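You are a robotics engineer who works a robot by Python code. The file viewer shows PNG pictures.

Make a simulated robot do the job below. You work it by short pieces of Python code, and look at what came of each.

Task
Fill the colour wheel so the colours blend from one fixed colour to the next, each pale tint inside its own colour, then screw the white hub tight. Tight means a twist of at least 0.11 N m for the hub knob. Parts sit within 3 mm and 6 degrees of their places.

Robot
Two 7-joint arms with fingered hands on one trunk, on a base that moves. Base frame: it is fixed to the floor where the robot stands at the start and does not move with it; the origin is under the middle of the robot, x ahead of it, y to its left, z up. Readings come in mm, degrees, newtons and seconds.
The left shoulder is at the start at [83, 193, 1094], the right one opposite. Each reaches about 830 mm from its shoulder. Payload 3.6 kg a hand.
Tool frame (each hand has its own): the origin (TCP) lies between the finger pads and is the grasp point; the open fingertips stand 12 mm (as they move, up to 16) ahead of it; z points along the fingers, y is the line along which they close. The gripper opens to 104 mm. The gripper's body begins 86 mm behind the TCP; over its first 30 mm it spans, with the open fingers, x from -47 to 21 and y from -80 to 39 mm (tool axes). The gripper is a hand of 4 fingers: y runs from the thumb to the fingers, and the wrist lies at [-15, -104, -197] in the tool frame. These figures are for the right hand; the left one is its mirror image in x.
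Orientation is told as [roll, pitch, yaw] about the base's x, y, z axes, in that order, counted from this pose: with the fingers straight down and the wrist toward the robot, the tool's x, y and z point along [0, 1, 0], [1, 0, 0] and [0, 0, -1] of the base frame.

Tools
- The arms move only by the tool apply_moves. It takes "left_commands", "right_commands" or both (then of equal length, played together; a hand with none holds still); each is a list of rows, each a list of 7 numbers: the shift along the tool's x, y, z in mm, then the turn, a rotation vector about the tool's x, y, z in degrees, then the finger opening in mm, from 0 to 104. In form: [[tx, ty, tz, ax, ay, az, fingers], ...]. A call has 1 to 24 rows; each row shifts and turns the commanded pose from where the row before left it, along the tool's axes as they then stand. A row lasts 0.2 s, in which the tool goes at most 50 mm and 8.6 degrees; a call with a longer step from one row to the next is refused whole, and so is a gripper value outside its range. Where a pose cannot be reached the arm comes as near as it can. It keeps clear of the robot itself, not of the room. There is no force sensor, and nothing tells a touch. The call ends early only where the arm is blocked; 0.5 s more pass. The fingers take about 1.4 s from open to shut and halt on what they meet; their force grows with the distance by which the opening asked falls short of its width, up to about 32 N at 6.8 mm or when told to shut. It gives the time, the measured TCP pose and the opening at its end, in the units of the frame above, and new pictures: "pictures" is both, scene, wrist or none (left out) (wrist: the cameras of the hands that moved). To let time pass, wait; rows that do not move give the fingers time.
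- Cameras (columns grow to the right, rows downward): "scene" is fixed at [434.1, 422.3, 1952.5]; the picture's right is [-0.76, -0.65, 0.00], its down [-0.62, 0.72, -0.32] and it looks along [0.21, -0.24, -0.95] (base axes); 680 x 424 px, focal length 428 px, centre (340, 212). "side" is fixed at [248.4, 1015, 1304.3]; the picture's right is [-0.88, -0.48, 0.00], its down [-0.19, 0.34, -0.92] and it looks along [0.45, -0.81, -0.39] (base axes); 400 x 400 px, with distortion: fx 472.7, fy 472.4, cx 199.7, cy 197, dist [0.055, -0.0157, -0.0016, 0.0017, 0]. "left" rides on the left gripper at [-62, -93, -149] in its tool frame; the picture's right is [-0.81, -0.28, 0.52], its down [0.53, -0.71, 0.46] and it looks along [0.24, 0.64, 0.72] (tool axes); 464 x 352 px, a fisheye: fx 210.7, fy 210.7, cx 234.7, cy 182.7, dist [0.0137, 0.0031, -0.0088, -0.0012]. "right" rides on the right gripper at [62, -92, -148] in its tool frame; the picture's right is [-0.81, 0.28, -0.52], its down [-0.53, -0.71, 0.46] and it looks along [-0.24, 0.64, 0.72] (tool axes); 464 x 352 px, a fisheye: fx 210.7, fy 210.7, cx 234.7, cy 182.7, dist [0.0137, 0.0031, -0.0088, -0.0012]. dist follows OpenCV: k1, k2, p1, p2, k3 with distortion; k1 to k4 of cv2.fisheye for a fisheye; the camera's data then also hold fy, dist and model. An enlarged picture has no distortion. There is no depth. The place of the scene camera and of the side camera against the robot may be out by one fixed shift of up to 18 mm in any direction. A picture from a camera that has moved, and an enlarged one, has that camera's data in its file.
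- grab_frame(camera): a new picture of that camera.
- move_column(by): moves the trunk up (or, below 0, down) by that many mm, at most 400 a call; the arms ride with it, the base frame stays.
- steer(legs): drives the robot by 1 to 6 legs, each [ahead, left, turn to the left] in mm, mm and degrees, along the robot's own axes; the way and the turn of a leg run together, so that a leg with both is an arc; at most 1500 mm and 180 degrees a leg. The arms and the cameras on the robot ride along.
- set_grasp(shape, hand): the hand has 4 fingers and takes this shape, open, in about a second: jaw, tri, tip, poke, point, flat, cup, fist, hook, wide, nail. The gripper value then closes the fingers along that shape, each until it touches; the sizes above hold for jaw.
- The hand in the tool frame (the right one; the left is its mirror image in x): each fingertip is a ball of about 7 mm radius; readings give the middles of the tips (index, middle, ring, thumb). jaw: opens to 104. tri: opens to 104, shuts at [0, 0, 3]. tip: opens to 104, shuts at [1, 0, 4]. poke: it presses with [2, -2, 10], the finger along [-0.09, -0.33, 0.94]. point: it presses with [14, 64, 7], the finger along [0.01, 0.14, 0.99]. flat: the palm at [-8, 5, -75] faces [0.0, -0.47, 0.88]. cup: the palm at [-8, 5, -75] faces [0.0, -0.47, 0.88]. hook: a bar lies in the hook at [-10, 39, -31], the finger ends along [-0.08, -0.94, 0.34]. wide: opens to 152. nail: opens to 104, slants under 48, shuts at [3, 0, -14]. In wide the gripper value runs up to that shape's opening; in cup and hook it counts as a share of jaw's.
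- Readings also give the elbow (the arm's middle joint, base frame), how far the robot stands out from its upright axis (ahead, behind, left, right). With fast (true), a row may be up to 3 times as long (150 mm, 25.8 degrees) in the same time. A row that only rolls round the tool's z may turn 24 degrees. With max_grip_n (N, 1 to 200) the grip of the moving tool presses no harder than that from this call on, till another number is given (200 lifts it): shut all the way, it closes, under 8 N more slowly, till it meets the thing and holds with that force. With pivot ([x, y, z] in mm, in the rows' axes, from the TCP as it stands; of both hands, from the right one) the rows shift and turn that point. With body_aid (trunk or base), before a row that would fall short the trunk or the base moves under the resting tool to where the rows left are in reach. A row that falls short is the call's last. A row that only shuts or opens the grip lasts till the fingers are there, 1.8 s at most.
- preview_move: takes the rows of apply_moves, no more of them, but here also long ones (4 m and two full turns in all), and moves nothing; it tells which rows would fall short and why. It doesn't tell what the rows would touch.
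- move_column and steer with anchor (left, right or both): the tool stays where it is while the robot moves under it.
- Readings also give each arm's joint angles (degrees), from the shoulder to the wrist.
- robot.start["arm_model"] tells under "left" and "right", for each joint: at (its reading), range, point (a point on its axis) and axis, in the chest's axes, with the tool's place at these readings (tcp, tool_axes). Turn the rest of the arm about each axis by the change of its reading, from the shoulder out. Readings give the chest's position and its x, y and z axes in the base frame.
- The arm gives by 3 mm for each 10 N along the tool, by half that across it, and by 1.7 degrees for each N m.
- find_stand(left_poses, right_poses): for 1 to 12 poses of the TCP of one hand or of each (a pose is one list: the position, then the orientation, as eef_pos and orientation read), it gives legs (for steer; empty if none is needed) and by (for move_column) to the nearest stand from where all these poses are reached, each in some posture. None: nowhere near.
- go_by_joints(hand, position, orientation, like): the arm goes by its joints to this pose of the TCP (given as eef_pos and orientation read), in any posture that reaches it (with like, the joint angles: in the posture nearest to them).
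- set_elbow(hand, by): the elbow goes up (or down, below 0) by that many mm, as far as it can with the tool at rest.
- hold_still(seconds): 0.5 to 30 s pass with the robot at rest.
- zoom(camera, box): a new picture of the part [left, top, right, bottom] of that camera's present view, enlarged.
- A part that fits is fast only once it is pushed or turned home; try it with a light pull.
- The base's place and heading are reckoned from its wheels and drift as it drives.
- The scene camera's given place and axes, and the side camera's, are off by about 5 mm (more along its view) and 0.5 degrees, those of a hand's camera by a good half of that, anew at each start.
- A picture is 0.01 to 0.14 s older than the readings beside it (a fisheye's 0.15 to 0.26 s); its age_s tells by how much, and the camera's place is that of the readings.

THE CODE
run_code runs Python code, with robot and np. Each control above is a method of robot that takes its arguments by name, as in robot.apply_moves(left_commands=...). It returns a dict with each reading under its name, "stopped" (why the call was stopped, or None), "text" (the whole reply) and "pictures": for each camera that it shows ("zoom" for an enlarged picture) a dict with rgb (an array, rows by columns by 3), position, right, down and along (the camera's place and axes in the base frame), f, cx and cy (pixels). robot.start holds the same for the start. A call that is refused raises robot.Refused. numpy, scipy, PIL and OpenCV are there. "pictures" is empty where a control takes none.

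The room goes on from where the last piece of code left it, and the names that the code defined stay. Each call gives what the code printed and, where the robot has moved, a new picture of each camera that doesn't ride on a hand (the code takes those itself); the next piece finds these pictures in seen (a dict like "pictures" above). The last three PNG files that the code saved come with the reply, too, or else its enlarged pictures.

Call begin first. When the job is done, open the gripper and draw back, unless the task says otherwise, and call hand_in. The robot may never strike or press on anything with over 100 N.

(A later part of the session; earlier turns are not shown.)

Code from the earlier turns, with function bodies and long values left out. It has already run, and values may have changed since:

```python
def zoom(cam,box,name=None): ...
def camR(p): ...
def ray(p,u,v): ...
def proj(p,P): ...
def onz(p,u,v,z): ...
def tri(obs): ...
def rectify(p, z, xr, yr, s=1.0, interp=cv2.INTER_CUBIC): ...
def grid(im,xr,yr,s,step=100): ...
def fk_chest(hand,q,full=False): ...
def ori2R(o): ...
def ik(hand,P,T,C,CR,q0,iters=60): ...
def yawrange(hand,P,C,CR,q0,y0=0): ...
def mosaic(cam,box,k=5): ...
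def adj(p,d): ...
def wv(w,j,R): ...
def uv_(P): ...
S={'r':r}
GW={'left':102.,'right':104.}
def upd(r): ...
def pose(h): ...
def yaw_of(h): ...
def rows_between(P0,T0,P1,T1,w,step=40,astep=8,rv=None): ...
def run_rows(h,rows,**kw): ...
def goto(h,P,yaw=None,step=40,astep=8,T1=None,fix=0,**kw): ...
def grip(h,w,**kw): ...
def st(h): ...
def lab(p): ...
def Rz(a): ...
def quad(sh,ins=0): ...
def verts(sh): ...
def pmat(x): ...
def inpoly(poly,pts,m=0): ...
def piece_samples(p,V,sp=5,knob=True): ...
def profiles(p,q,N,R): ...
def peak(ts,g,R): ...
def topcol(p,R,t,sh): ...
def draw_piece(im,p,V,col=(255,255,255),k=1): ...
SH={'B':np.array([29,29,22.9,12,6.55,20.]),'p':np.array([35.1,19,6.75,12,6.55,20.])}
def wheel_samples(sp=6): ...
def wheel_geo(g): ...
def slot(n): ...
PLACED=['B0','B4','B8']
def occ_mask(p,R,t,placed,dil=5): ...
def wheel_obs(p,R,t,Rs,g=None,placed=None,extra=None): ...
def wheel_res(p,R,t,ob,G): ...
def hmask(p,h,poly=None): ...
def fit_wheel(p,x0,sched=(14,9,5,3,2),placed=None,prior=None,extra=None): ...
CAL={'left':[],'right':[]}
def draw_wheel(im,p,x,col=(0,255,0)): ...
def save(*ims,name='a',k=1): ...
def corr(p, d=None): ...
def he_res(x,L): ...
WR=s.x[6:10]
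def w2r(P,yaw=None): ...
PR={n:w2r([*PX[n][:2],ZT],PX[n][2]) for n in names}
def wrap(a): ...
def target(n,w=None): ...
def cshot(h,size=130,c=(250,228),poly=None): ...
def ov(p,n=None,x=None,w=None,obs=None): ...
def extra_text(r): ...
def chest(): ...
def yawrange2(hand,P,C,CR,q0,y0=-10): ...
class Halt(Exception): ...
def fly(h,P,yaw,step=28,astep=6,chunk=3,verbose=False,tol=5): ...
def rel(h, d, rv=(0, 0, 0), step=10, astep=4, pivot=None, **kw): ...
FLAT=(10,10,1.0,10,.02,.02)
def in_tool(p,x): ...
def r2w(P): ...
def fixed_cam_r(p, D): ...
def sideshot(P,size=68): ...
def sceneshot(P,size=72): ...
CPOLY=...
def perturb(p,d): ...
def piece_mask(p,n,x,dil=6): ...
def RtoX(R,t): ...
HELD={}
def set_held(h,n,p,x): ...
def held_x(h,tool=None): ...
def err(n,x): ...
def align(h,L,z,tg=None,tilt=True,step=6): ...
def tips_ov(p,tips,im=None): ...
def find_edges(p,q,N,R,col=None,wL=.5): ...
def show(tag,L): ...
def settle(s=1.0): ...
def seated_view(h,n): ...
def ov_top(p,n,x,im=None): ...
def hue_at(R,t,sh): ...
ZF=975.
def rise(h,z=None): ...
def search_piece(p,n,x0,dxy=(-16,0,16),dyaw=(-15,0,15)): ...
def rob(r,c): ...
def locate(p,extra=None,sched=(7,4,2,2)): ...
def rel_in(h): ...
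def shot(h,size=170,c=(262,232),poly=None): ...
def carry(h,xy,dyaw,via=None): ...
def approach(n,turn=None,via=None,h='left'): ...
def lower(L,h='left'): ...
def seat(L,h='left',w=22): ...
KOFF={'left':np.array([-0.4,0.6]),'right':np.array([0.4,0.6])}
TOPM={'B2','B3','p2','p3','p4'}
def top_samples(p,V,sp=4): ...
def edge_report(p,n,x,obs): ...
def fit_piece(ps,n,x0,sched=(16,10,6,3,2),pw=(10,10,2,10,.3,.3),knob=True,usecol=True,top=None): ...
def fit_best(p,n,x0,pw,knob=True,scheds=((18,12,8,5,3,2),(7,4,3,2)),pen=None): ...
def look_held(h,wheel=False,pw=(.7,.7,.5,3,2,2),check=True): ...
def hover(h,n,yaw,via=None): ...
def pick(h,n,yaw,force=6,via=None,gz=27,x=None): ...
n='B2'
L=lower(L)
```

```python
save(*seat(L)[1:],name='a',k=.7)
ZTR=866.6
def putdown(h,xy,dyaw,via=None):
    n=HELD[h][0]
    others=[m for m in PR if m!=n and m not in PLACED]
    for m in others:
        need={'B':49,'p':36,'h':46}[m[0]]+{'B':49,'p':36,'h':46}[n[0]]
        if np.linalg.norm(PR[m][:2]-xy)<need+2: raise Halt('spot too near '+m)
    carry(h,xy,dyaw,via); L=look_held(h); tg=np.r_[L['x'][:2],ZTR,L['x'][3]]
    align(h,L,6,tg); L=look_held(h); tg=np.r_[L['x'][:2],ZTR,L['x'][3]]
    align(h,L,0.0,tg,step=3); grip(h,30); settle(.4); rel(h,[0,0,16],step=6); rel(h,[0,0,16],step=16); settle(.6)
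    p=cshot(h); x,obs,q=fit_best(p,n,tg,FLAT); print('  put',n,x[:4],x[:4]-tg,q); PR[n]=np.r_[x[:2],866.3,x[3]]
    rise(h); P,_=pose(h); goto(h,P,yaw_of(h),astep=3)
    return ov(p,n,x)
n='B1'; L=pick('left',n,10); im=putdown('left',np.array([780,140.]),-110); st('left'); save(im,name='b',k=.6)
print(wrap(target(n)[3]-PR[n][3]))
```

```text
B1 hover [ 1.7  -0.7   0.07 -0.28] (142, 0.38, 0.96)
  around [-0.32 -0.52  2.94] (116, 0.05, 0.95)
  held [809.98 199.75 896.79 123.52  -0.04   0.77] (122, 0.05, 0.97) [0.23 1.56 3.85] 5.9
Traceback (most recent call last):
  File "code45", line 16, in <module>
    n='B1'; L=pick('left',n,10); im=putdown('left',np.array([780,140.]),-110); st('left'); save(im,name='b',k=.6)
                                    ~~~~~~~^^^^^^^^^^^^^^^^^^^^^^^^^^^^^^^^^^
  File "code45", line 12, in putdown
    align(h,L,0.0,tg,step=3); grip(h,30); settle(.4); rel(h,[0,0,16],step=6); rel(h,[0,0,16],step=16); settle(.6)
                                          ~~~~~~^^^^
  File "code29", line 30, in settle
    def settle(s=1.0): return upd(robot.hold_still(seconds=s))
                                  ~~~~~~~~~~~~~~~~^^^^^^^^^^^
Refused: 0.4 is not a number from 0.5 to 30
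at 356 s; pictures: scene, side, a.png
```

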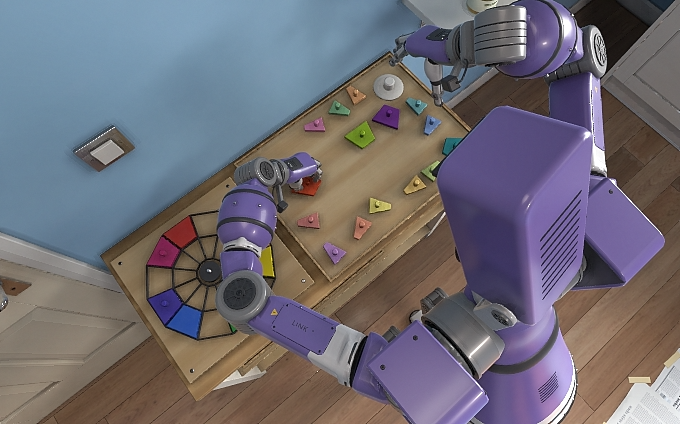

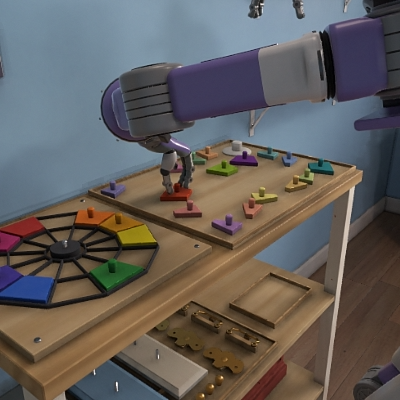

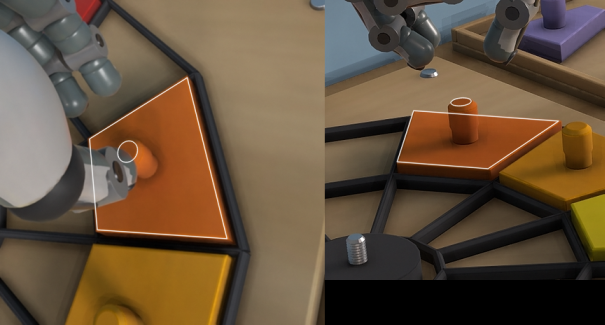

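```python
def settle(s=1.0): return upd(robot.hold_still(seconds=max(.5,s)))
h='left'; tg=np.r_[S['L']['x'][:2],ZTR,S['L']['x'][3]]
rel(h,[0,0,16],step=6); rel(h,[0,0,16],step=16); settle(.6)
p=cshot(h); x,obs,q=fit_best(p,n,tg,FLAT); print('  put',n,x[:4],x[:4]-tg,q); PR[n]=np.r_[x[:2],866.3,x[3]]
d=wrap(target(n)[3]-PR[n][3]); print(d)
L=pick('left',n,20); L=approach(n); L=lower(L); st('left'); save(ov(L['p'],n,L['x'],WR,L['obs']),name='b',k=.7)
```

```text
put B1 [780.16 139.24 866.49  14.35] [-0.31  0.93 -0.11  1.7 ] (146, 0.47, 0.9)
-55.03133326192835
B1 hover [ 0.41 -0.53 -1.31  0.35] (120, 0.04, 1.0)
  around [-0.64 -0.25  4.83] (110, 0.06, 0.94)
  held [778.4  137.32 894.32  16.06  -0.73   2.3 ] (104, 0.06, 0.97) [-1.16 -0.74  4.67] 3.3
  place yaw -37
Traceback (most recent call last):
  File "code46", line 7, in <module>
    L=pick('left',n,20); L=approach(n); L=lower(L); st('left'); save(ov(L['p'],n,L['x'],WR,L['obs']),name='b',k=.7)
                           ~~~~~~~~^^^
  File "code37", line 20, in approach
    carry(h,tg[:2],d,via); L=look_held(h,True); show('  over',L); return L
                             ~~~~~~~~~^^^^^^^^
  File "code42", line 19, in look_held
    S['L']=L; save(p['rgb'],ov(p,n,x,None,obs[0]),name='bad'); raise Halt(f'doubtful fit {q} {it} {k1}')
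                                                               ^^^^^^^^^^^^^^^^^^^^^^^^^^^^^^^^^^^^^^^^^
Halt: doubtful fit (113, 0.05, 1.0) [ 2.49 -0.54  3.96] [-0.78 -0.07  4.67]
at 385 s; pictures: scene, side, bad.png
```

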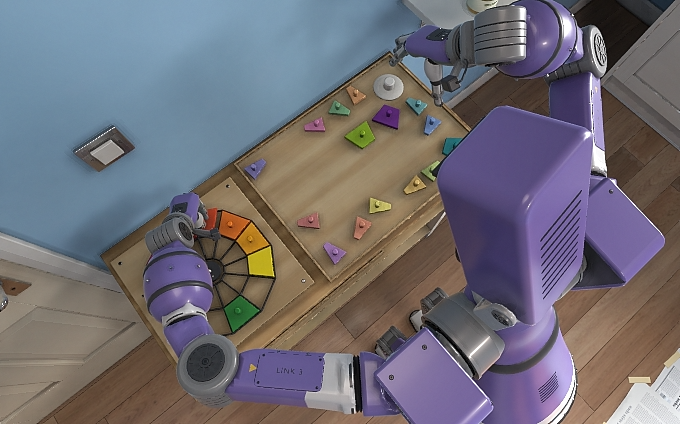

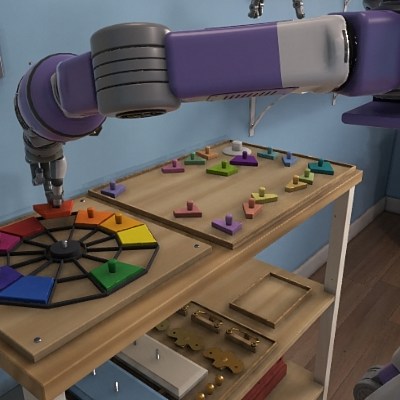

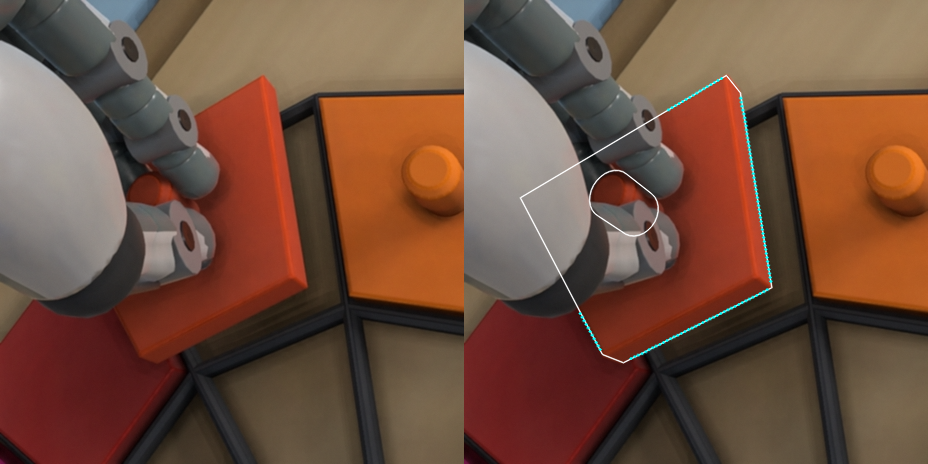

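```python
def look_held(h,wheel=False,pw=(.7,.7,.5,3,2,2),check=True):
    n,Rr,tr=HELD[h]; p=cshot(h,125,(255,228),CPOLY); qw=None; d=np.zeros(6)
    k0=tr+Rr@[0,0,23]; nom=np.r_[KOFF[h],k0[2]]; k1=.75*k0+.25*nom; HELD[h]=(n,Rr,k1-Rr@[0,0,23])
    x0=held_x(h,p['tool']); x,obs,q=fit_best(p,n,x0,pw,False,pen=lambda x: np.linalg.norm(in_tool(p,x)[0]-k1)/1.5)
    it=in_tool(p,x)[0]
    good=q[2]>.8 and q[0]>(70 if n[0]=='B' else 35) and np.linalg.norm(it-k1)<(4.5 if q[2]>.93 else 3.2)
    L=dict(p=p,x=x,obs=obs[0],q=q,qw=qw,d=d,n=n,good=good,it=it)
    if not good and check:
        S['L']=L; save(p['rgb'],ov(p,n,x,None,obs[0]),name='bad'); raise Halt(f'doubtful fit {q} {it} {k1}')
    set_held(h,n,p,x)
    if wheel:
        pw_=cshot(h,200,(262,228),CPOLY); d,qw=locate(pw_,piece_mask(pw_,n,x,5)); p=perturb(p,d)
        L.update(p=p,x=held_x(h,p['tool']),qw=qw,d=d)
    S['L']=L; return L
def putdown(h,xy,dyaw,via=None):
    n=HELD[h][0]; xy=np.array(xy,float)
    others=[m for m in PR if m!=n and m not in PLACED]
    for m in others:
        need={'B':49,'p':36,'h':46}[m[0]]+{'B':49,'p':36,'h':46}[n[0]]
        if np.linalg.norm(PR[m][:2]-xy)<need+2: raise Halt('spot too near '+m)
    carry(h,xy,dyaw,via); L=look_held(h); tg=np.r_[L['x'][:2],ZTR,L['x'][3]]
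    align(h,L,6,tg); L=look_held(h); tg=np.r_[L['x'][:2],ZTR,L['x'][3]]
    align(h,L,0.0,tg,step=3); grip(h,30); settle(.5); rel(h,[0,0,16],step=6); rel(h,[0,0,16],step=16); settle(.6)
    p=cshot(h); x,obs,q=fit_best(p,n,tg,FLAT); print('  put',n,x[:4],x[:4]-tg,q); PR[n]=np.r_[x[:2],866.3,x[3]]
    rise(h); P,_=pose(h); goto(h,P,yaw_of(h),astep=3)
    return ov(p,n,x)
print(S['r']['left_fingertips'],S['r']['left_width'])
set_held('left',n,S['L']['p'],S['L']['x']); L=look_held('left',True); show('over',L); L=lower(L); print(S['r']['left_fingertips'],S['r']['left_width'])
save(*seat(L),name='a',k=.7)
```

```text
[[-8.1, 3.1, 4.6], [10.7, 10.0, 3.4], [24.5, -4.5, -64.6], [0.4, -11.2, 2.7]] 3.2
over err [-0.58  3.48 26.82  3.62  3.38  0.93] (113, 0.06, 1.0) (82, 0.13, 0.96) tool [ 2.43 -0.56  3.93] d [-0.81 -0.4   0.97]
  z16 err [ 0.2  -0.12 16.82  0.02  0.02  0.58] (113, 0.06, 1.0) (80, 0.17, 0.95) tool [ 2.38 -0.6   3.61] d [-1.47 -0.93 -0.26]
  z10 err [-0.88  0.31 10.35  0.01 -0.15 -0.26] (113, 0.06, 1.0) (67, 0.16, 0.97) tool [ 2.42 -0.6   3.65] d [-0.43  0.52 -0.63]
  z9.5 err [ 0.03 -0.63  8.99 -0.06  0.25  0.11] (113, 0.06, 1.0) (74, 0.16, 0.96) tool [ 2.5  -0.54  3.78] d [-0.38  0.3   0.36]
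[[-8.1, 3.1, 4.6], [10.7, 10.0, 3.4], [24.5, -4.5, -64.6], [0.4, -11.2, 2.7]] 3.2
at 398 s; pictures: scene, side, a.png
```

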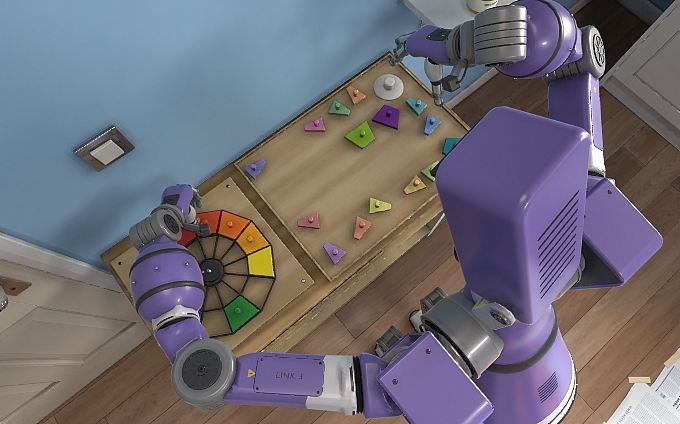

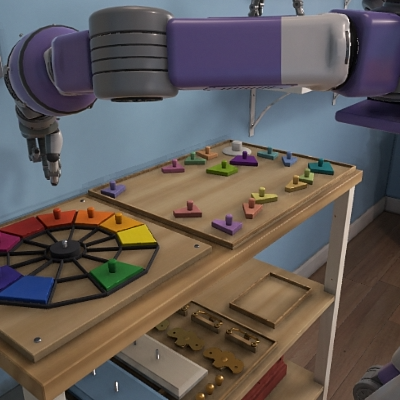

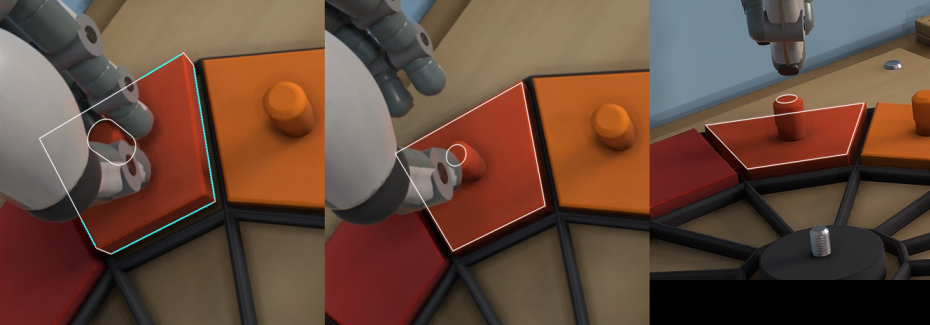

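```python
def clear_angle(n,yaw):
    k=int(n[1:]); out=90
    for dk,a in((1,-105),(-1,105)):
        if 'p%d'%((k+dk)%12) in PLACED:
            out=min(out,abs((yaw-(target(n)[3]+a)+90)%180-90))
    return round(out)
n='p9'; L=pick('left',n,-10,force=4); print(S['r']['left_fingertips']); a=ov(L['p'],n,L['x'],None,L['obs']); L=approach(n); L=lower(L); st('left'); print(S['r']['left_fingertips']); save(a,ov(L['p'],n,L['x'],WR,L['obs']),name='b')
```

```text
p9 hover [ 0.16  1.17  0.07 -1.49] (94, 0.09, 0.95)
  around [-1.29  0.6   4.33] (71, 0.14, 0.87)
  held [920.61 195.57 895.65  85.59  -0.6    2.33] (83, 0.17, 0.96) [-2.59  0.87  4.32] 6.5
[[-9.2, 12.0, 3.9], [9.0, 8.0, 3.9], [25.2, -6.1, -60.6], [-0.1, -10.8, 3.2]]
  place yaw -16
  over err [-2.03 -2.02 28.13 -4.25  0.71  3.23] (84, 0.1, 0.96) (224, 0.15, 0.96) tool [-2.89  0.5   4.06] d [ 0.6  -0.21 -0.51]
  z16 err [ 0.18 -0.14 16.52 -0.2   0.27 -0.21] (85, 0.07, 0.96) (195, 0.15, 0.95) tool [-2.96  0.37  3.79] d [-0.32 -0.78 -1.35]
  z10 err [-0.24 -0.86 10.17  0.3  -0.2   0.4 ] (85, 0.08, 0.96) (196, 0.15, 0.97) tool [-3.42  0.3   3.66] d [-0.32 -0.57 -0.57]
  z9.5 err [-0.68  0.22  9.17 -0.14  0.22 -0.03] (85, 0.07, 0.96) (196, 0.16, 0.97) tool [-3.46  0.26  3.6 ] d [-0.94  0.21 -0.68]
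left [823.0, 547.4, 909.7] [0.3, -3.5, -11.8] w 7.6 q [115.1, 79.4, -119.2, 91.0, 74.3, -25.0, 21.9] el [459.3, 655.2, 1224.9] ch [270.0, 185.5, 1241.2] t 425.9
[[-8.6, 11.6, 3.9], [8.1, 8.3, 3.5], [25.0, -5.7, -61.0], [-0.1, -12.4, 2.8]]
at 426 s; pictures: scene, side, b.png
```

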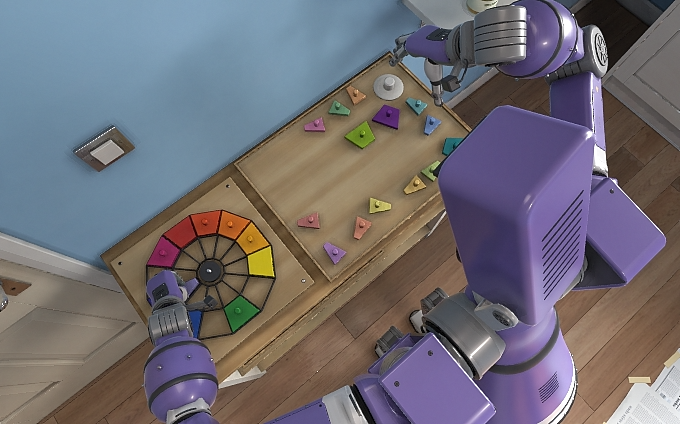

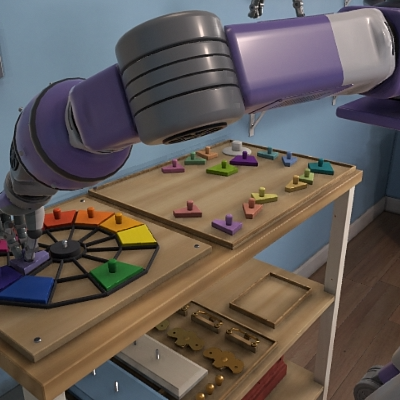

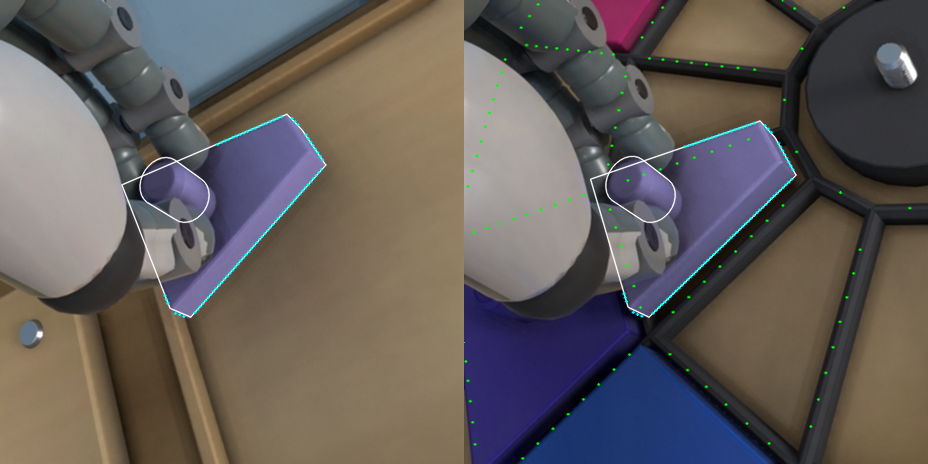

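```python
save(*seat(L)[1:],name='a',k=.7)
n='p3'; L=pick('left',n,-70,force=4,via=[(720,250,-30)]); st('left'); print(S['r']['left_fingertips']); a=ov(L['p'],n,L['x'],None,L['obs']); L=approach(n); L=lower(L); st('left'); print(S['r']['left_fingertips']); save(a,ov(L['p'],n,L['x'],WR,L['obs']),name='b',k=.8)
```

```text
p3 hover [ 1.81  0.19  0.13 -1.48] (100, 0.18, 0.84)
  around [-0.65  0.09  4.26] (51, 0.08, 1.0)
  held [ 559.12  -43.13  896.05 -101.98   -1.98    2.26] (75, 0.09, 0.96) [2.37 0.45 4.01] 2.5
left [557.1, -42.8, 923.0] [-0.2, 0.1, -70.0] w 2.5 q [105.9, 6.7, -106.0, 109.6, 46.4, -53.2, 59.9] el [632.3, 322.3, 1196.0] ch [269.7, 185.8, 1240.8] t 452.5
[[-8.6, 7.4, 5.3], [8.8, 11.7, 4.4], [25.0, -5.7, -62.2], [0.1, -10.9, 3.6]]
  place yaw -69
  over err [ 1.57  0.28 28.79  2.36  1.3   3.57] (81, 0.14, 0.94) (162, 0.1, 0.94) tool [3.26 1.45 3.38] d [-0.44 -0.06 -0.9 ]
  z16 err [ 0.03 -0.58 15.1   0.17  0.73  0.36] (80, 0.13, 0.95) (137, 0.13, 0.99) tool [3.28 1.66 3.49] d [-1.19  0.89 -0.24]
  z10 err [-0.95  0.84  9.83 -0.51  1.49  0.01] (82, 0.18, 0.95) (140, 0.12, 0.95) tool [2.   1.46 3.62] d [-1.29 -0.28  0.62]
  z9.5 err [ 0.26 -0.33  9.54  2.11 -1.64  0.75] (83, 0.18, 0.92) (141, 0.13, 0.97) tool [2.9  1.24 3.8 ] d [ 0.29 -0.51  0.37]
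  z9.5 err [ 0.14 -0.17  9.43  0.22 -0.29  0.05] (83, 0.15, 0.93) (150, 0.13, 0.95) tool [2.96 1.27 3.85] d [-0.2  -0.18  0.29]
left [792.9, 404.2, 909.1] [3.6, -3.5, -72.4] w 3.7 q [102.8, 67.7, -103.6, 85.8, 126.5, -41.2, -67.7] el [509.8, 619.4, 1208.0] ch [269.7, 185.4, 1243.1] t 470.5
[[-8.8, 6.5, 4.4], [9.0, 11.8, 4.3], [24.8, -5.0, -62.5], [0.1, -10.0, 3.3]]
at 471 s; pictures: scene, side, a.png, b.png
```

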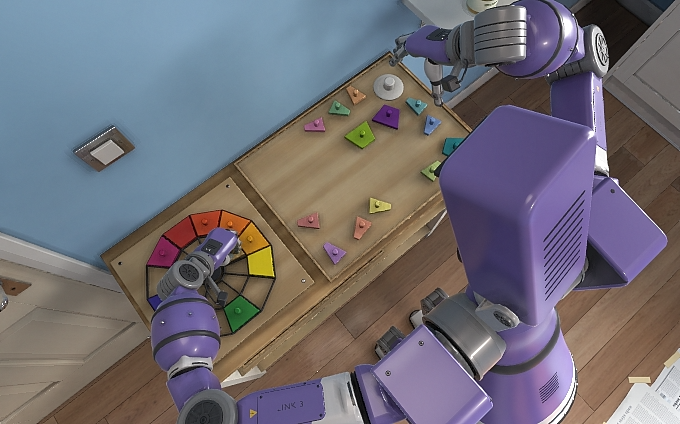

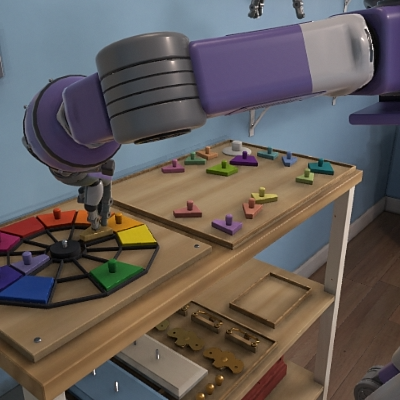

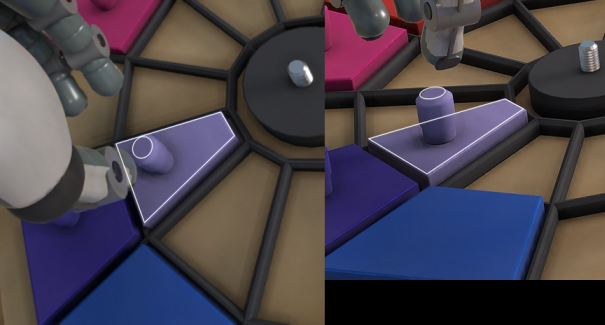

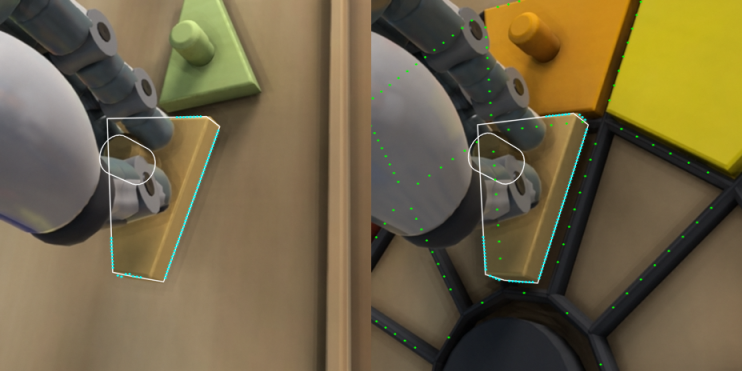

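```python
def pick(h,n,yaw,force=4,via=None,gz=27,x=None):
    if x is None: x=hover(h,n,yaw,via)
    P,T=S['hv'][0]['tool']; goal=x[:3]+[0,0,gz]-T[:,:2]@KOFF[h]
    rel(h,[goal[0]-P[0],goal[1]-P[1],-10]); rel(h,[0,0,goal[2]-P[2]+10],step=8); settle(.6)
    p1=cshot(h,125,(255,228)); x1,o,q=fit_best(p1,n,x[:4],FLAT,scheds=((10,6,3,2),)); it=in_tool(p1,x1)[0]; print('  around',it,q)
    if q[2]<.7 or np.linalg.norm(x1[:3]-x[:3])>4: save(p1['rgb'],ov(p1,n,x1,obs=o[0]),name='bad'); raise Halt('doubtful before closing')
    dv=np.r_[it[:2]-KOFF[h],it[2]-(gz-23)]
    if np.linalg.norm(dv)>0.8: P,T=pose(h); rel(h,T@dv); it=it-dv
    T=p1['tool'][1]; R,t=pmat(x1); HELD[h]=(n,T.T@R,it-T.T@R@[0,0,23])
    grip(h,0,max_grip_n=force); settle(.8)
    if S['r'][h+'_width']<0.8: raise Halt('fingers shut on nothing')
    rel(h,[0,0,9],step=3); rel(h,[0,0,20],step=7); settle(.8)
    L=look_held(h); print('  held',L['x'],L['q'],L['it'],S['r'][h+'_width'],np.array(S['r'][h+'_fingertips'])[[0,1,3],:2].ravel()); return L
def fetch(n,yaw,turn=None,via=None,via2=None):
    d=wrap(target(n)[3]-PR[n][3]); d=d if turn is None else turn+wrap(d-turn)
    print(n,'planned place yaw',round(yaw+d),'clear angle',clear_angle(n,yaw+d))
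    if n[0]=='p' and clear_angle(n,yaw+d)<40: raise Halt('fingers would meet a neighbour')
    L=pick('left',n,yaw,via=via); L=approach(n,turn=d,via=via2); L=lower(L)
    save(ov(L['p'],n,L['x'],WR,L['obs']),name='b',k=.7); return L
save(*seat(L)[1:],name='a',k=.6)
L=fetch('p0',-90); st('left')
```

```text
p0 planned place yaw 33 clear angle 90
p0 hover [2.62 0.22 1.88 1.33] (99, 0.19, 0.88)
  around [0.11 0.68 3.9 ] (40, 0.1, 1.0)
  held [ 702.34  214.18  896.09 -126.67   -3.35    1.02] (80, 0.15, 1.0) [-1.37 -1.55  4.11] 5.4 [ -9.9   9.3   8.2   7.9  -0.9 -12.8]
  place yaw 26
  over err [-2.06 -2.25 29.51  0.39 -0.88 -3.56] (88, 0.16, 0.84) (104, 0.23, 0.88) tool [-0.62 -3.28  2.89] d [-0.34  0.61 -0.11]
  z16 err [ 0.28 -0.49 16.9  -0.71 -0.09  0.1 ] (81, 0.12, 0.96) (83, 0.17, 0.81) tool [-0.6  -3.05  2.85] d [-0.14  0.11  0.4 ]
  z10 err [-0.05 -0.11  9.65 -0.45  0.12  0.49] (87, 0.12, 0.97) (93, 0.19, 0.88) tool [-1.07 -2.66  3.02] d [-0.82 -0.06  0.49]
left [881.8, 462.4, 908.9] [2.6, 2.6, 25.9] w 5.6 q [114.8, 53.6, -117.4, 83.0, 56.7, -57.4, 82.3] el [568.4, 566.4, 1228.0] ch [271.8, 185.5, 1238.8] t 505.2
at 505 s; pictures: scene, side, a.png, b.png
```

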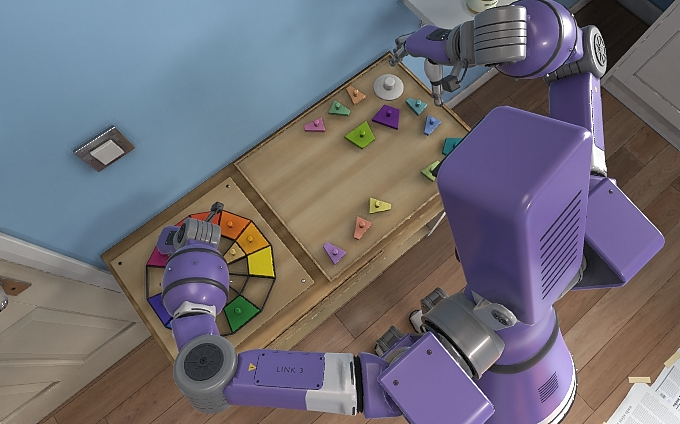

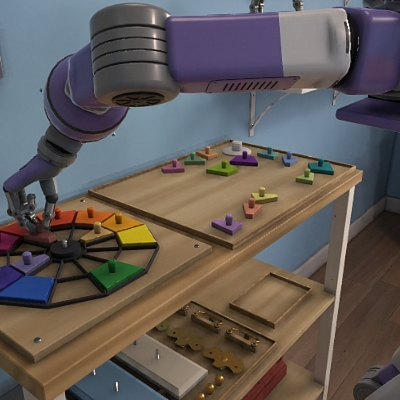

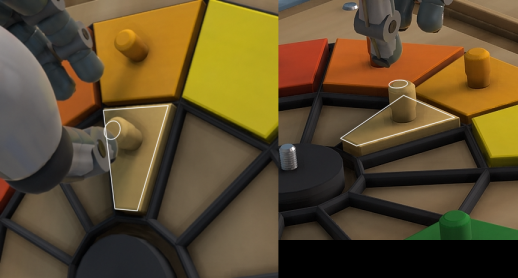

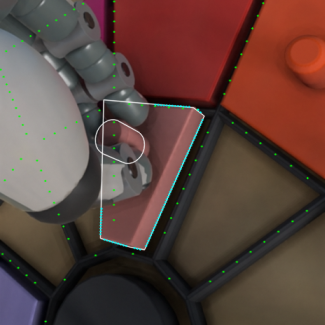

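```python
save(*seat(L)[1:],name='a',k=.6)
L=fetch('p1',-85); st('left')
```

```text
p1 planned place yaw -51 clear angle 65
p1 hover [ 0.38 -0.46  0.44  0.21] (98, 0.15, 0.85)
  around [-1.43  0.08  1.4 ] (71, 0.1, 0.9)
  held [593.   139.41 898.76 -72.41   2.96   2.08] (69, 0.11, 1.0) [-0.96  1.81  4.26] 4.8 [-8.5 11.4  9.1 12.2  0.3 -9.6]
  place yaw -53
  over err [-1.08 -1.07 27.27 -1.33  3.29  5.63] (68, 0.09, 1.0) (112, 0.15, 0.93) tool [-0.9   2.04  4.37] d [-0.58 -0.68 -0.75]
  z16 err [-0.64 -1.43 15.65  2.93 -1.62  0.71] (68, 0.1, 0.97) (82, 0.1, 0.99) tool [-0.65  1.72  4.13] d [-0.5  -0.31 -1.35]
  z10 err [-0.19  0.2  10.27 -1.35  0.33  1.04] (67, 0.1, 0.99) (79, 0.1, 0.95) tool [-0.39  1.74  4.1 ] d [-1.04  0.3   0.09]
  z9.5 err [-0.52 -0.55  9.17 -0.09  0.15  0.59] (67, 0.11, 0.99) (89, 0.11, 0.97) tool [-0.34  1.8   4.06] d [-0.31  0.06 -0.32]
left [862.8, 428.8, 908.7] [4.4, -5.8, -53.5] w 5.4 q [108.6, 63.9, -109.6, 77.1, 127.5, -31.6, -55.3] el [531.8, 608.8, 1204.3] ch [273.8, 185.4, 1233.3] t 544.9
at 545 s; pictures: scene, side, a.png, b.png
```

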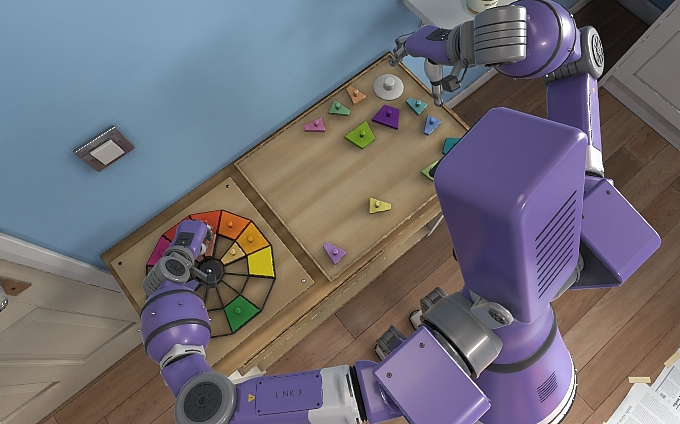

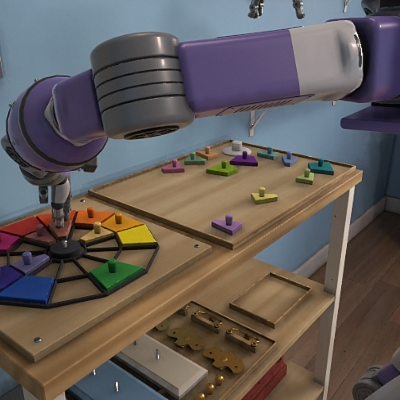

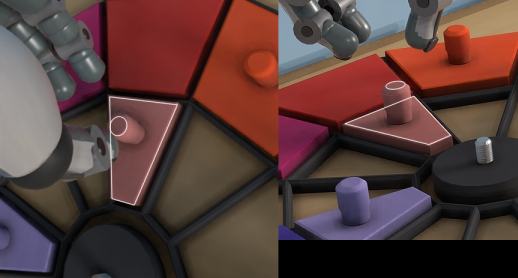

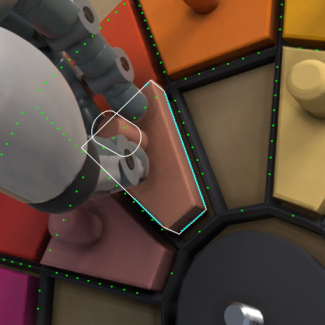

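```python
save(*seat(L)[1:],name='a',k=.6)
L=fetch('p5',-90,via=[(700,200,-60)],via2=[(700,200,-40)]); st('left')
```

```text
p5 planned place yaw 20 clear angle 90
p5 hover [1.25 0.55 1.45 0.06] (91, 0.14, 0.95)
  around [-1.16 -1.32  2.57] (58, 0.09, 0.91)
  held [545.61 -98.96 897.8   95.04   2.53  -0.5 ] (63, 0.11, 0.95) [-1.38 -1.46  4.12] 6.4 [ -9.3   7.2   8.3   8.    1.  -13.8]
  place yaw 14
  over err [-0.72 -1.97 28.94  1.34 -1.35  0.29] (70, 0.06, 0.96) (136, 0.22, 0.97) tool [-0.76 -1.68  4.15] d [ 0.89  0.45 -0.42]
  z16 err [ 0.32  0.51 15.6   0.12  0.05 -1.73] (71, 0.06, 0.94) (131, 0.19, 0.98) tool [-0.49 -2.17  4.17] d [-1.04  1.69  0.08]
  z10 err [ 0.08 -1.62 10.41  3.73 -2.07  1.14] (71, 0.05, 0.96) (127, 0.22, 0.99) tool [-1.13 -1.82  3.7 ] d [-0.64  1.05 -0.4 ]
  z9.5 err [-0.76  1.9  10.12 -1.87  3.11  0.35] (72, 0.07, 0.96) (129, 0.18, 0.98) tool [-0.8  -2.61  3.48] d [-0.39  0.23 -0.27]
  z9.5 err [-0.15 -0.53 10.31 -0.09  0.04  0.01] (72, 0.05, 0.96) (131, 0.2, 0.97) tool [-0.9  -2.76  3.22] d [-0.24  0.88  0.42]
left [744.5, 448.8, 909.3] [0.4, -0.3, 11.3] w 4.9 q [91.7, 78.4, -93.6, 121.1, 35.0, -62.6, 82.4] el [463.3, 653.3, 1202.7] ch [271.0, 186.0, 1241.5] t 592.7
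at 593 s; pictures: scene, side, a.png, b.png
```

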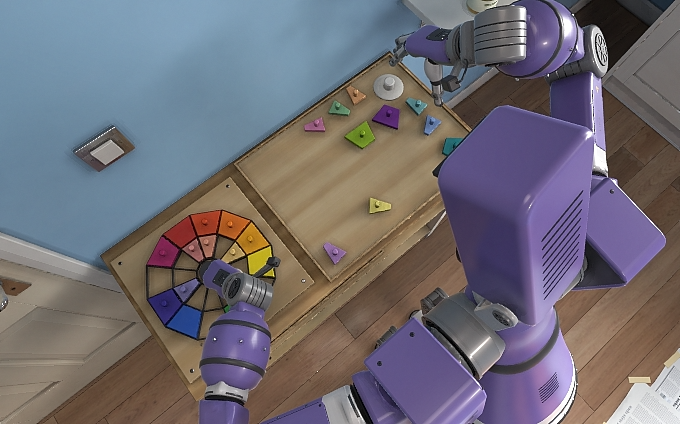

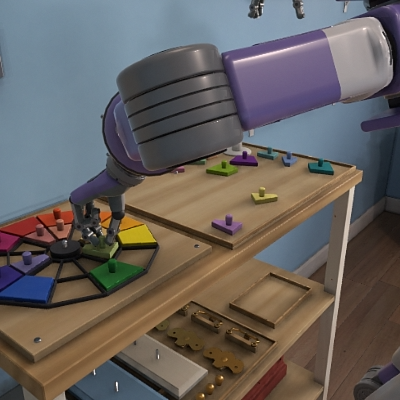

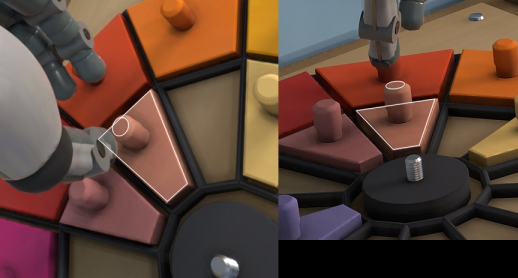

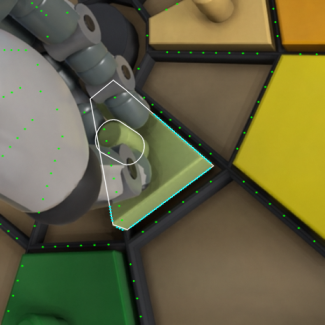

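```python
save(*seat(L)[1:],name='a',k=.6)
n='p4'; L=pick('left',n,-95,via=[(720,250,-40)]); im=putdown('left',[760,150],95); st('left')
d=(target(n)[3]-PR[n][3])%360; print(d)
L=fetch(n,42-d,turn=d); st('left')
```

```text
p4 hover [ 2.99 -0.25  1.99 -0.33] (90, 0.26, 0.88)
  around [-1.    0.81  5.06] (61, 0.13, 1.0)
  held [596.32  67.58 894.77  36.74  -1.74  -0.46] (77, 0.16, 0.94) [-2.99  0.39  3.89] 7.2 [ -9.   11.9   9.3   8.6  -1.2 -11.3]
  put p4 [762.56 149.13 866.81 133.81] [1.44 2.32 0.21 0.77] (94, 0.1, 0.87)
left [761.7, 151.4, 975.4] [-0.1, -0.3, -0.3] w 29.7 q [102.2, 30.9, -89.1, 109.6, 43.3, -88.4, 89.8] el [622.2, 452.6, 1185.7] ch [272.2, 185.3, 1237.9] t 637.5
95.51007699957341
p4 planned place yaw 42 clear angle 68
p4 hover [-2.28 -1.36  1.99  0.09] (92, 0.11, 0.95)
  around [-1.14  0.01  2.97] (56, 0.14, 0.93)
  held [756.58 144.9  897.07 135.38  -1.82   0.47] (72, 0.07, 0.96) [-4.25 -0.19  4.06] 3.4 [ -8.9  12.3   9.    7.   -0.1 -11.1]
  place yaw 41
  over err [ 1.82 -3.33 29.67 -0.07  0.2  -2.85] (73, 0.09, 0.96) (112, 0.16, 0.89) tool [-4.09 -0.76  4.  ] d [-0.68  0.68  0.35]
  z16 err [-0.05  0.33 16.56 -0.09  0.37 -0.75] (73, 0.08, 0.96) (107, 0.14, 0.88) tool [-3.95 -1.12  3.84] d [-1.02  0.73 -0.32]
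  z10 err [ 0.16  0.23  9.78 -0.15  0.57 -0.51] (72, 0.05, 0.97) (96, 0.15, 0.88) tool [-3.91 -1.28  3.82] d [-0.83  0.07  0.22]
left [760.6, 422.3, 909.4] [2.2, 3.4, 41.0] w 3.4 q [94.3, 62.6, -90.7, 112.8, 43.7, -88.9, 106.1] el [528.2, 604.6, 1178.7] ch [272.0, 186.2, 1238.9] t 663.7
at 664 s; pictures: scene, side, a.png, b.png
```

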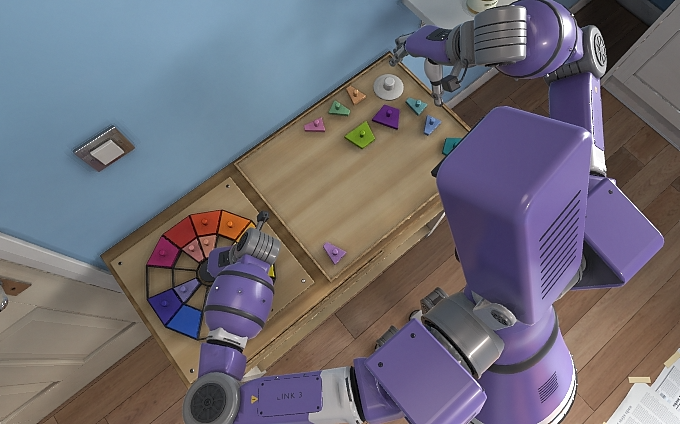

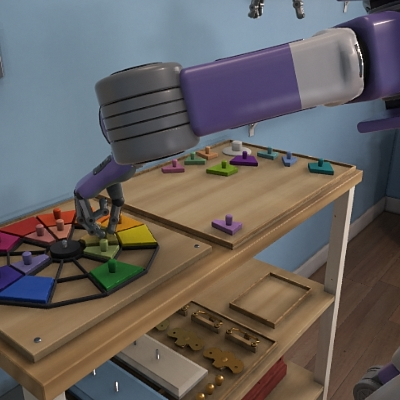

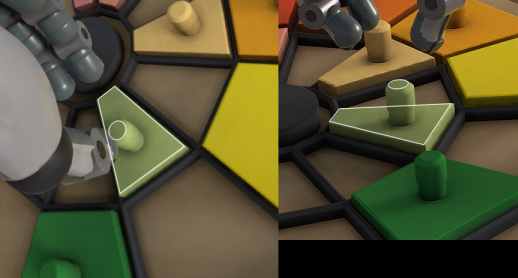

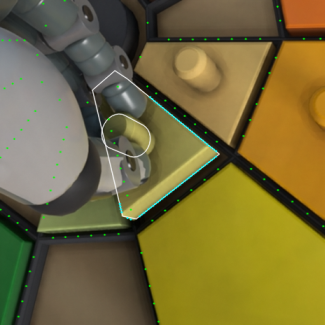

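```python
save(*seat(L)[1:],name='a',k=.6)
n='p10'; L=pick('left',n,-100,via=[(730,280,-70)]); st('left'); im=putdown('left',[760,150],115,via=[(720,190,-80)]); st('left')
d=(target(n)[3]-PR[n][3])%360; print(d)
L=fetch(n,42-d,turn=d); st('left')
```

```text
p10 hover [ 0.89  0.14  0.94 -0.23] (81, 0.17, 0.93)
  around [-0.    0.54  3.03] (56, 0.11, 0.89)
  held [600.54 240.35 896.08 179.35  -0.17   0.43] (81, 0.07, 0.99) [-1.8  -0.93  4.27] 4.4 [ -9.4   9.4   8.1   8.8   0.2 -13.4]
left [601.8, 239.6, 923.7] [-0.1, -0.1, -100.1] w 4.4 q [98.3, 62.6, -96.2, 124.5, 95.4, -46.5, -36.1] el [532.6, 600.9, 1185.6] ch [272.1, 185.7, 1236.9] t 691.0
  put p10 [757.72 145.8  868.65 -64.87] [-0.73 -0.82  2.05 -0.05] (91, 0.11, 0.99)
left [758.2, 148.7, 976.0] [-0.1, -0.4, 14.9] w 28.9 q [103.7, 25.2, -90.4, 106.2, 45.3, -98.4, 104.3] el [631.6, 425.5, 1183.7] ch [272.7, 186.1, 1236.3] t 713.6
114.18657360503077
p10 planned place yaw 42 clear angle 68
p10 hover [-0.91  2.59  1.29 -0.4 ] (105, 0.26, 0.81)
  around [-0.32  1.11  3.97] (71, 0.13, 0.86)
  held [754.83 149.33 897.12 -62.82  -3.95   3.7 ] (81, 0.21, 0.91) [-0.58 -1.38  3.72] 6.9 [ -8.8   8.4   9.1   7.8   0.6 -12.3]
  place yaw 40
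  over err [ 1.12 -2.46 28.47  0.13 -3.18 -3.77] (81, 0.13, 0.9) (80, 0.17, 0.84) tool [ 0.14 -1.43  3.76] d [-0.14 -0.3  -0.35]
  z16 err [-0.14 -0.74 16.86  0.26 -0.91  0.93] (81, 0.13, 0.91) (81, 0.17, 0.88) tool [ 0.11 -1.3   3.61] d [-0.94  0.28  0.2 ]
  z10 err [ 0.71 -0.28  9.84 -0.08 -0.45  0.02] (81, 0.15, 0.93) (80, 0.15, 0.89) tool [ 0.14 -1.46  3.34] d [ 0.79 -0.64 -0.2 ]
left [859.2, 529.5, 908.9] [4.9, -0.1, 39.9] w 6.3 q [100.1, 61.7, -95.4, 86.2, 45.9, -72.4, 86.1] el [539.2, 599.9, 1193.2] ch [273.0, 185.0, 1236.6] t 742.1
at 742 s; pictures: scene, side, a.png, b.png
```

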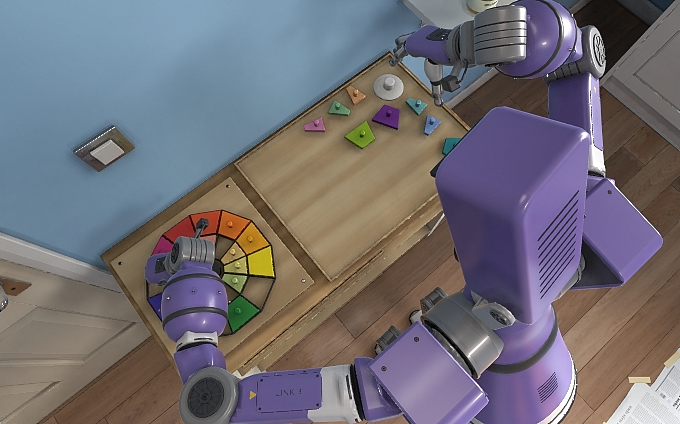

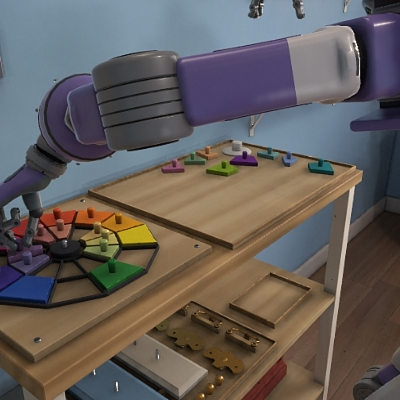

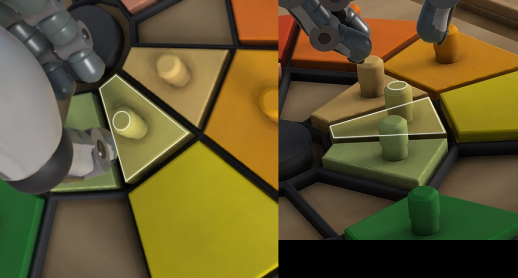

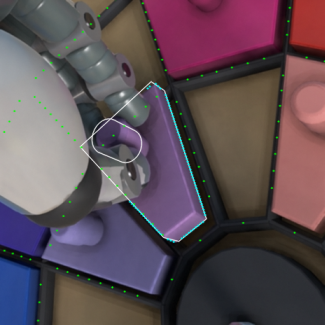

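```python
save(*seat(L)[1:],name='a',k=.6)
n='p11'; L=pick('left',n,-35); st('left'); im=putdown('left',[760,150],50); st('left')
d=(target(n)[3]-PR[n][3])%360; print(d)
L=fetch(n,19-d,turn=d); st('left')
```

```text
p11 hover [ 1.61  0.97  0.66 -0.25] (78, 0.13, 0.91)
  around [-0.86 -0.12  4.45] (61, 0.1, 0.82)
  held [ 874.86  -10.92  895.64 -127.6    -0.91    0.1 ] (62, 0.05, 0.95) [-0.95 -0.98  4.18] 6.2 [ -8.7   7.8   8.9   8.9  -0.2 -12.3]
left [878.4, -9.1, 922.0] [0.1, 0.2, -35.2] w 6.2 q [99.8, -1.1, -89.0, 44.1, 63.6, -48.3, 28.4] el [617.0, 283.0, 1165.4] ch [271.6, 186.6, 1238.9] t 766.8
  put p11 [760.07 146.23 868.05 -82.27] [ 0.35 -0.73  1.45 -3.85] (84, 0.13, 0.94)
left [759.7, 147.4, 975.2] [0.1, -0.1, 14.7] w 29.4 q [105.7, 25.2, -93.4, 105.4, 47.2, -96.0, 105.3] el [635.1, 422.9, 1196.5] ch [270.6, 186.2, 1238.1] t 783.0
101.5860246987157
p11 planned place yaw 19 clear angle 75
p11 hover [-1.39  2.39  0.84 -0.23] (104, 0.23, 0.9)
  around [-0.41  1.26  4.48] (77, 0.12, 0.83)
  held [759.9  148.74 895.65 -80.88  -2.14   2.28] (83, 0.17, 0.92) [ 0.84 -1.76  3.7 ] 4.3 [ -7.5   8.8   8.9   8.4  -0.5 -13.8]
  place yaw 18
  over err [-1.55 -1.29 27.81  3.39 -2.26 -1.36] (82, 0.17, 0.91) (51, 0.16, 0.88) tool [ 0.62 -1.47  3.72] d [-0.47 -1.07 -0.48]
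  z16 err [-0.32  1.1  16.08 -2.38  1.4   0.01] (82, 0.12, 0.91) (39, 0.18, 0.92) tool [ 0.74 -1.75  3.6 ] d [0.01 1.59 1.  ]
  z10 err [-0.56 -0.73 10.59  0.3  -0.13 -0.82] (83, 0.16, 0.89) (44, 0.17, 0.84) tool [ 0.73 -1.94  3.26] d [-0.4  -0.3   0.59]
  z9.5 err [ 0.66 -0.25  9.6  -0.25 -0.38 -0.41] (83, 0.15, 0.92) (42, 0.21, 0.9) tool [ 0.81 -2.05  3.06] d [ 0.28  0.6  -1.06]
left [879.7, 496.3, 908.4] [1.9, 1.4, 16.4] w 4.3 q [104.8, 62.6, -101.6, 84.4, 53.3, -53.2, 65.5] el [534.4, 599.6, 1200.8] ch [272.5, 185.9, 1236.2] t 812.8
at 813 s; pictures: scene, side, a.png, b.png
```

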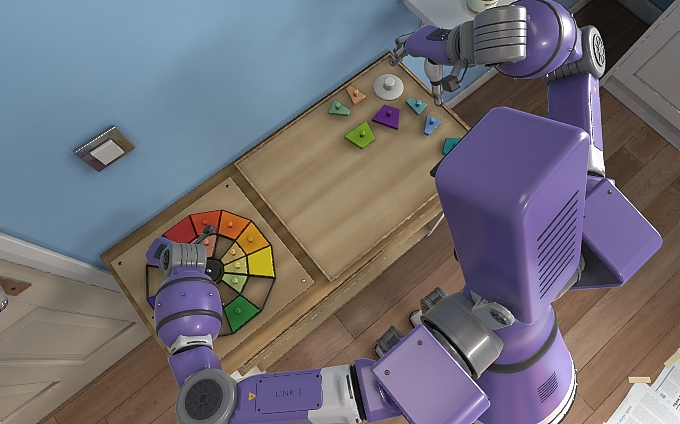

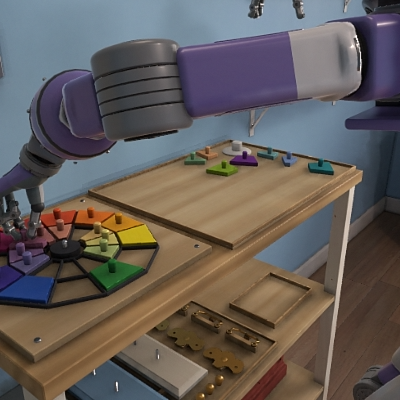

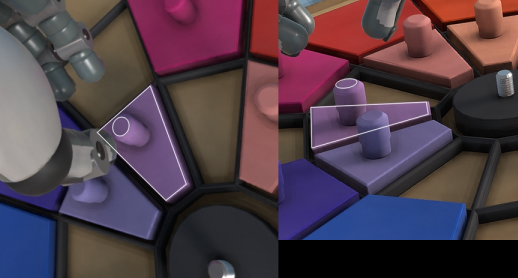

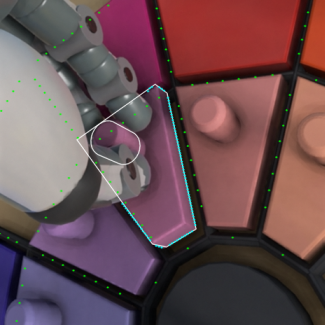

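```python
save(*seat(L)[1:],name='a',k=.6)
fly('left',[780,560,1020],-10)
upd(robot.set_grasp(shape='tri',hand='right')); grip('right',30)
fly('right',[700,-110,1150],-10,verbose=True); fly('right',[720,-130,975],-10,verbose=True)
CAL['right']=[]
for P,yw in [([720,-130,945],-10),([720,-130,945],-50),([730,-120,945],-95),([700,-150,935],10)]:
    fly('right',P,yw); settle(.8); st('right'); CAL['right'].append(shot('right',190))
p=CAL['right'][0]; im=p['rgb'].copy()
for m in('B5','B10','p7','p8','B7','p2','p6'):
    R,t=pmat(PR[m]); draw_piece(im,p,verts(SH[m[0]])@R.T+t)
im[p['mask']]//=2; save(im,CAL['right'][2]['rgb'],name='b')
```

```text
right [674.2, -86.6, 1194.2] [0.1, 0.3, -10.3] w 30.3 q [116.3, 55.3, -62.6, 117.6, -106.1, 97.8, -123.3] el [406.6, -281.3, 1258.1] ch [272.7, 185.8, 1237.6] t 826.4
right [701.8, -107.9, 1150.1] [-0.4, -0.2, -9.8] w 30.3 q [110.2, 57.4, -65.0, 115.0, -111.9, 90.2, -127.6] el [398.3, -285.2, 1235.9] ch [272.8, 185.7, 1237.6] t 827.3
right [707.8, -118.4, 1074.8] [0.1, 0.0, -9.8] w 30.3 q [101.1, 60.1, -68.3, 116.3, -119.3, 81.1, -126.5] el [385.3, -292.3, 1207.5] ch [272.8, 185.6, 1237.6] t 828.4
right [717.7, -127.2, 999.7] [0.1, 0.0, -9.8] w 30.3 q [93.6, 60.5, -73.6, 113.5, -127.7, 71.0, -125.1] el [376.3, -291.6, 1181.0] ch [271.0, 186.6, 1238.0] t 829.5
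right [722.2, -129.5, 974.7] [0.0, 0.0, -10.3] w 30.3 q [90.9, 59.8, -74.7, 111.8, -130.7, 68.4, -124.0] el [378.9, -288.2, 1170.4] ch [271.1, 186.5, 1238.0] t 830.6
right [719.8, -130.4, 946.5] [-0.1, 0.1, -9.9] w 30.3 q [87.6, 59.8, -75.9, 111.0, -134.2, 64.9, -123.1] el [374.0, -286.7, 1163.1] ch [271.1, 186.5, 1238.0] t 832.1
right [719.4, -130.3, 944.0] [0.0, 0.3, -49.8] w 30.3 q [86.8, 47.8, -74.1, 108.2, -143.6, 96.0, -85.4] el [422.7, -252.8, 1140.4] ch [271.1, 186.5, 1238.0] t 835.5
right [730.8, -119.3, 944.4] [0.1, 0.1, -95.0] w 30.3 q [105.0, 31.9, -95.4, 86.6, -119.7, 108.9, -41.9] el [501.6, -194.5, 1191.4] ch [271.0, 186.3, 1237.8] t 839.1
right [701.4, -149.1, 935.8] [0.1, 0.0, 9.7] w 30.3 q [115.9, 65.6, -113.6, 108.1, -117.0, 37.9, -143.4] el [355.3, -299.4, 1232.4] ch [270.5, 185.5, 1239.4] t 846.5
at 847 s; pictures: scene, side, a.png, b.png
```

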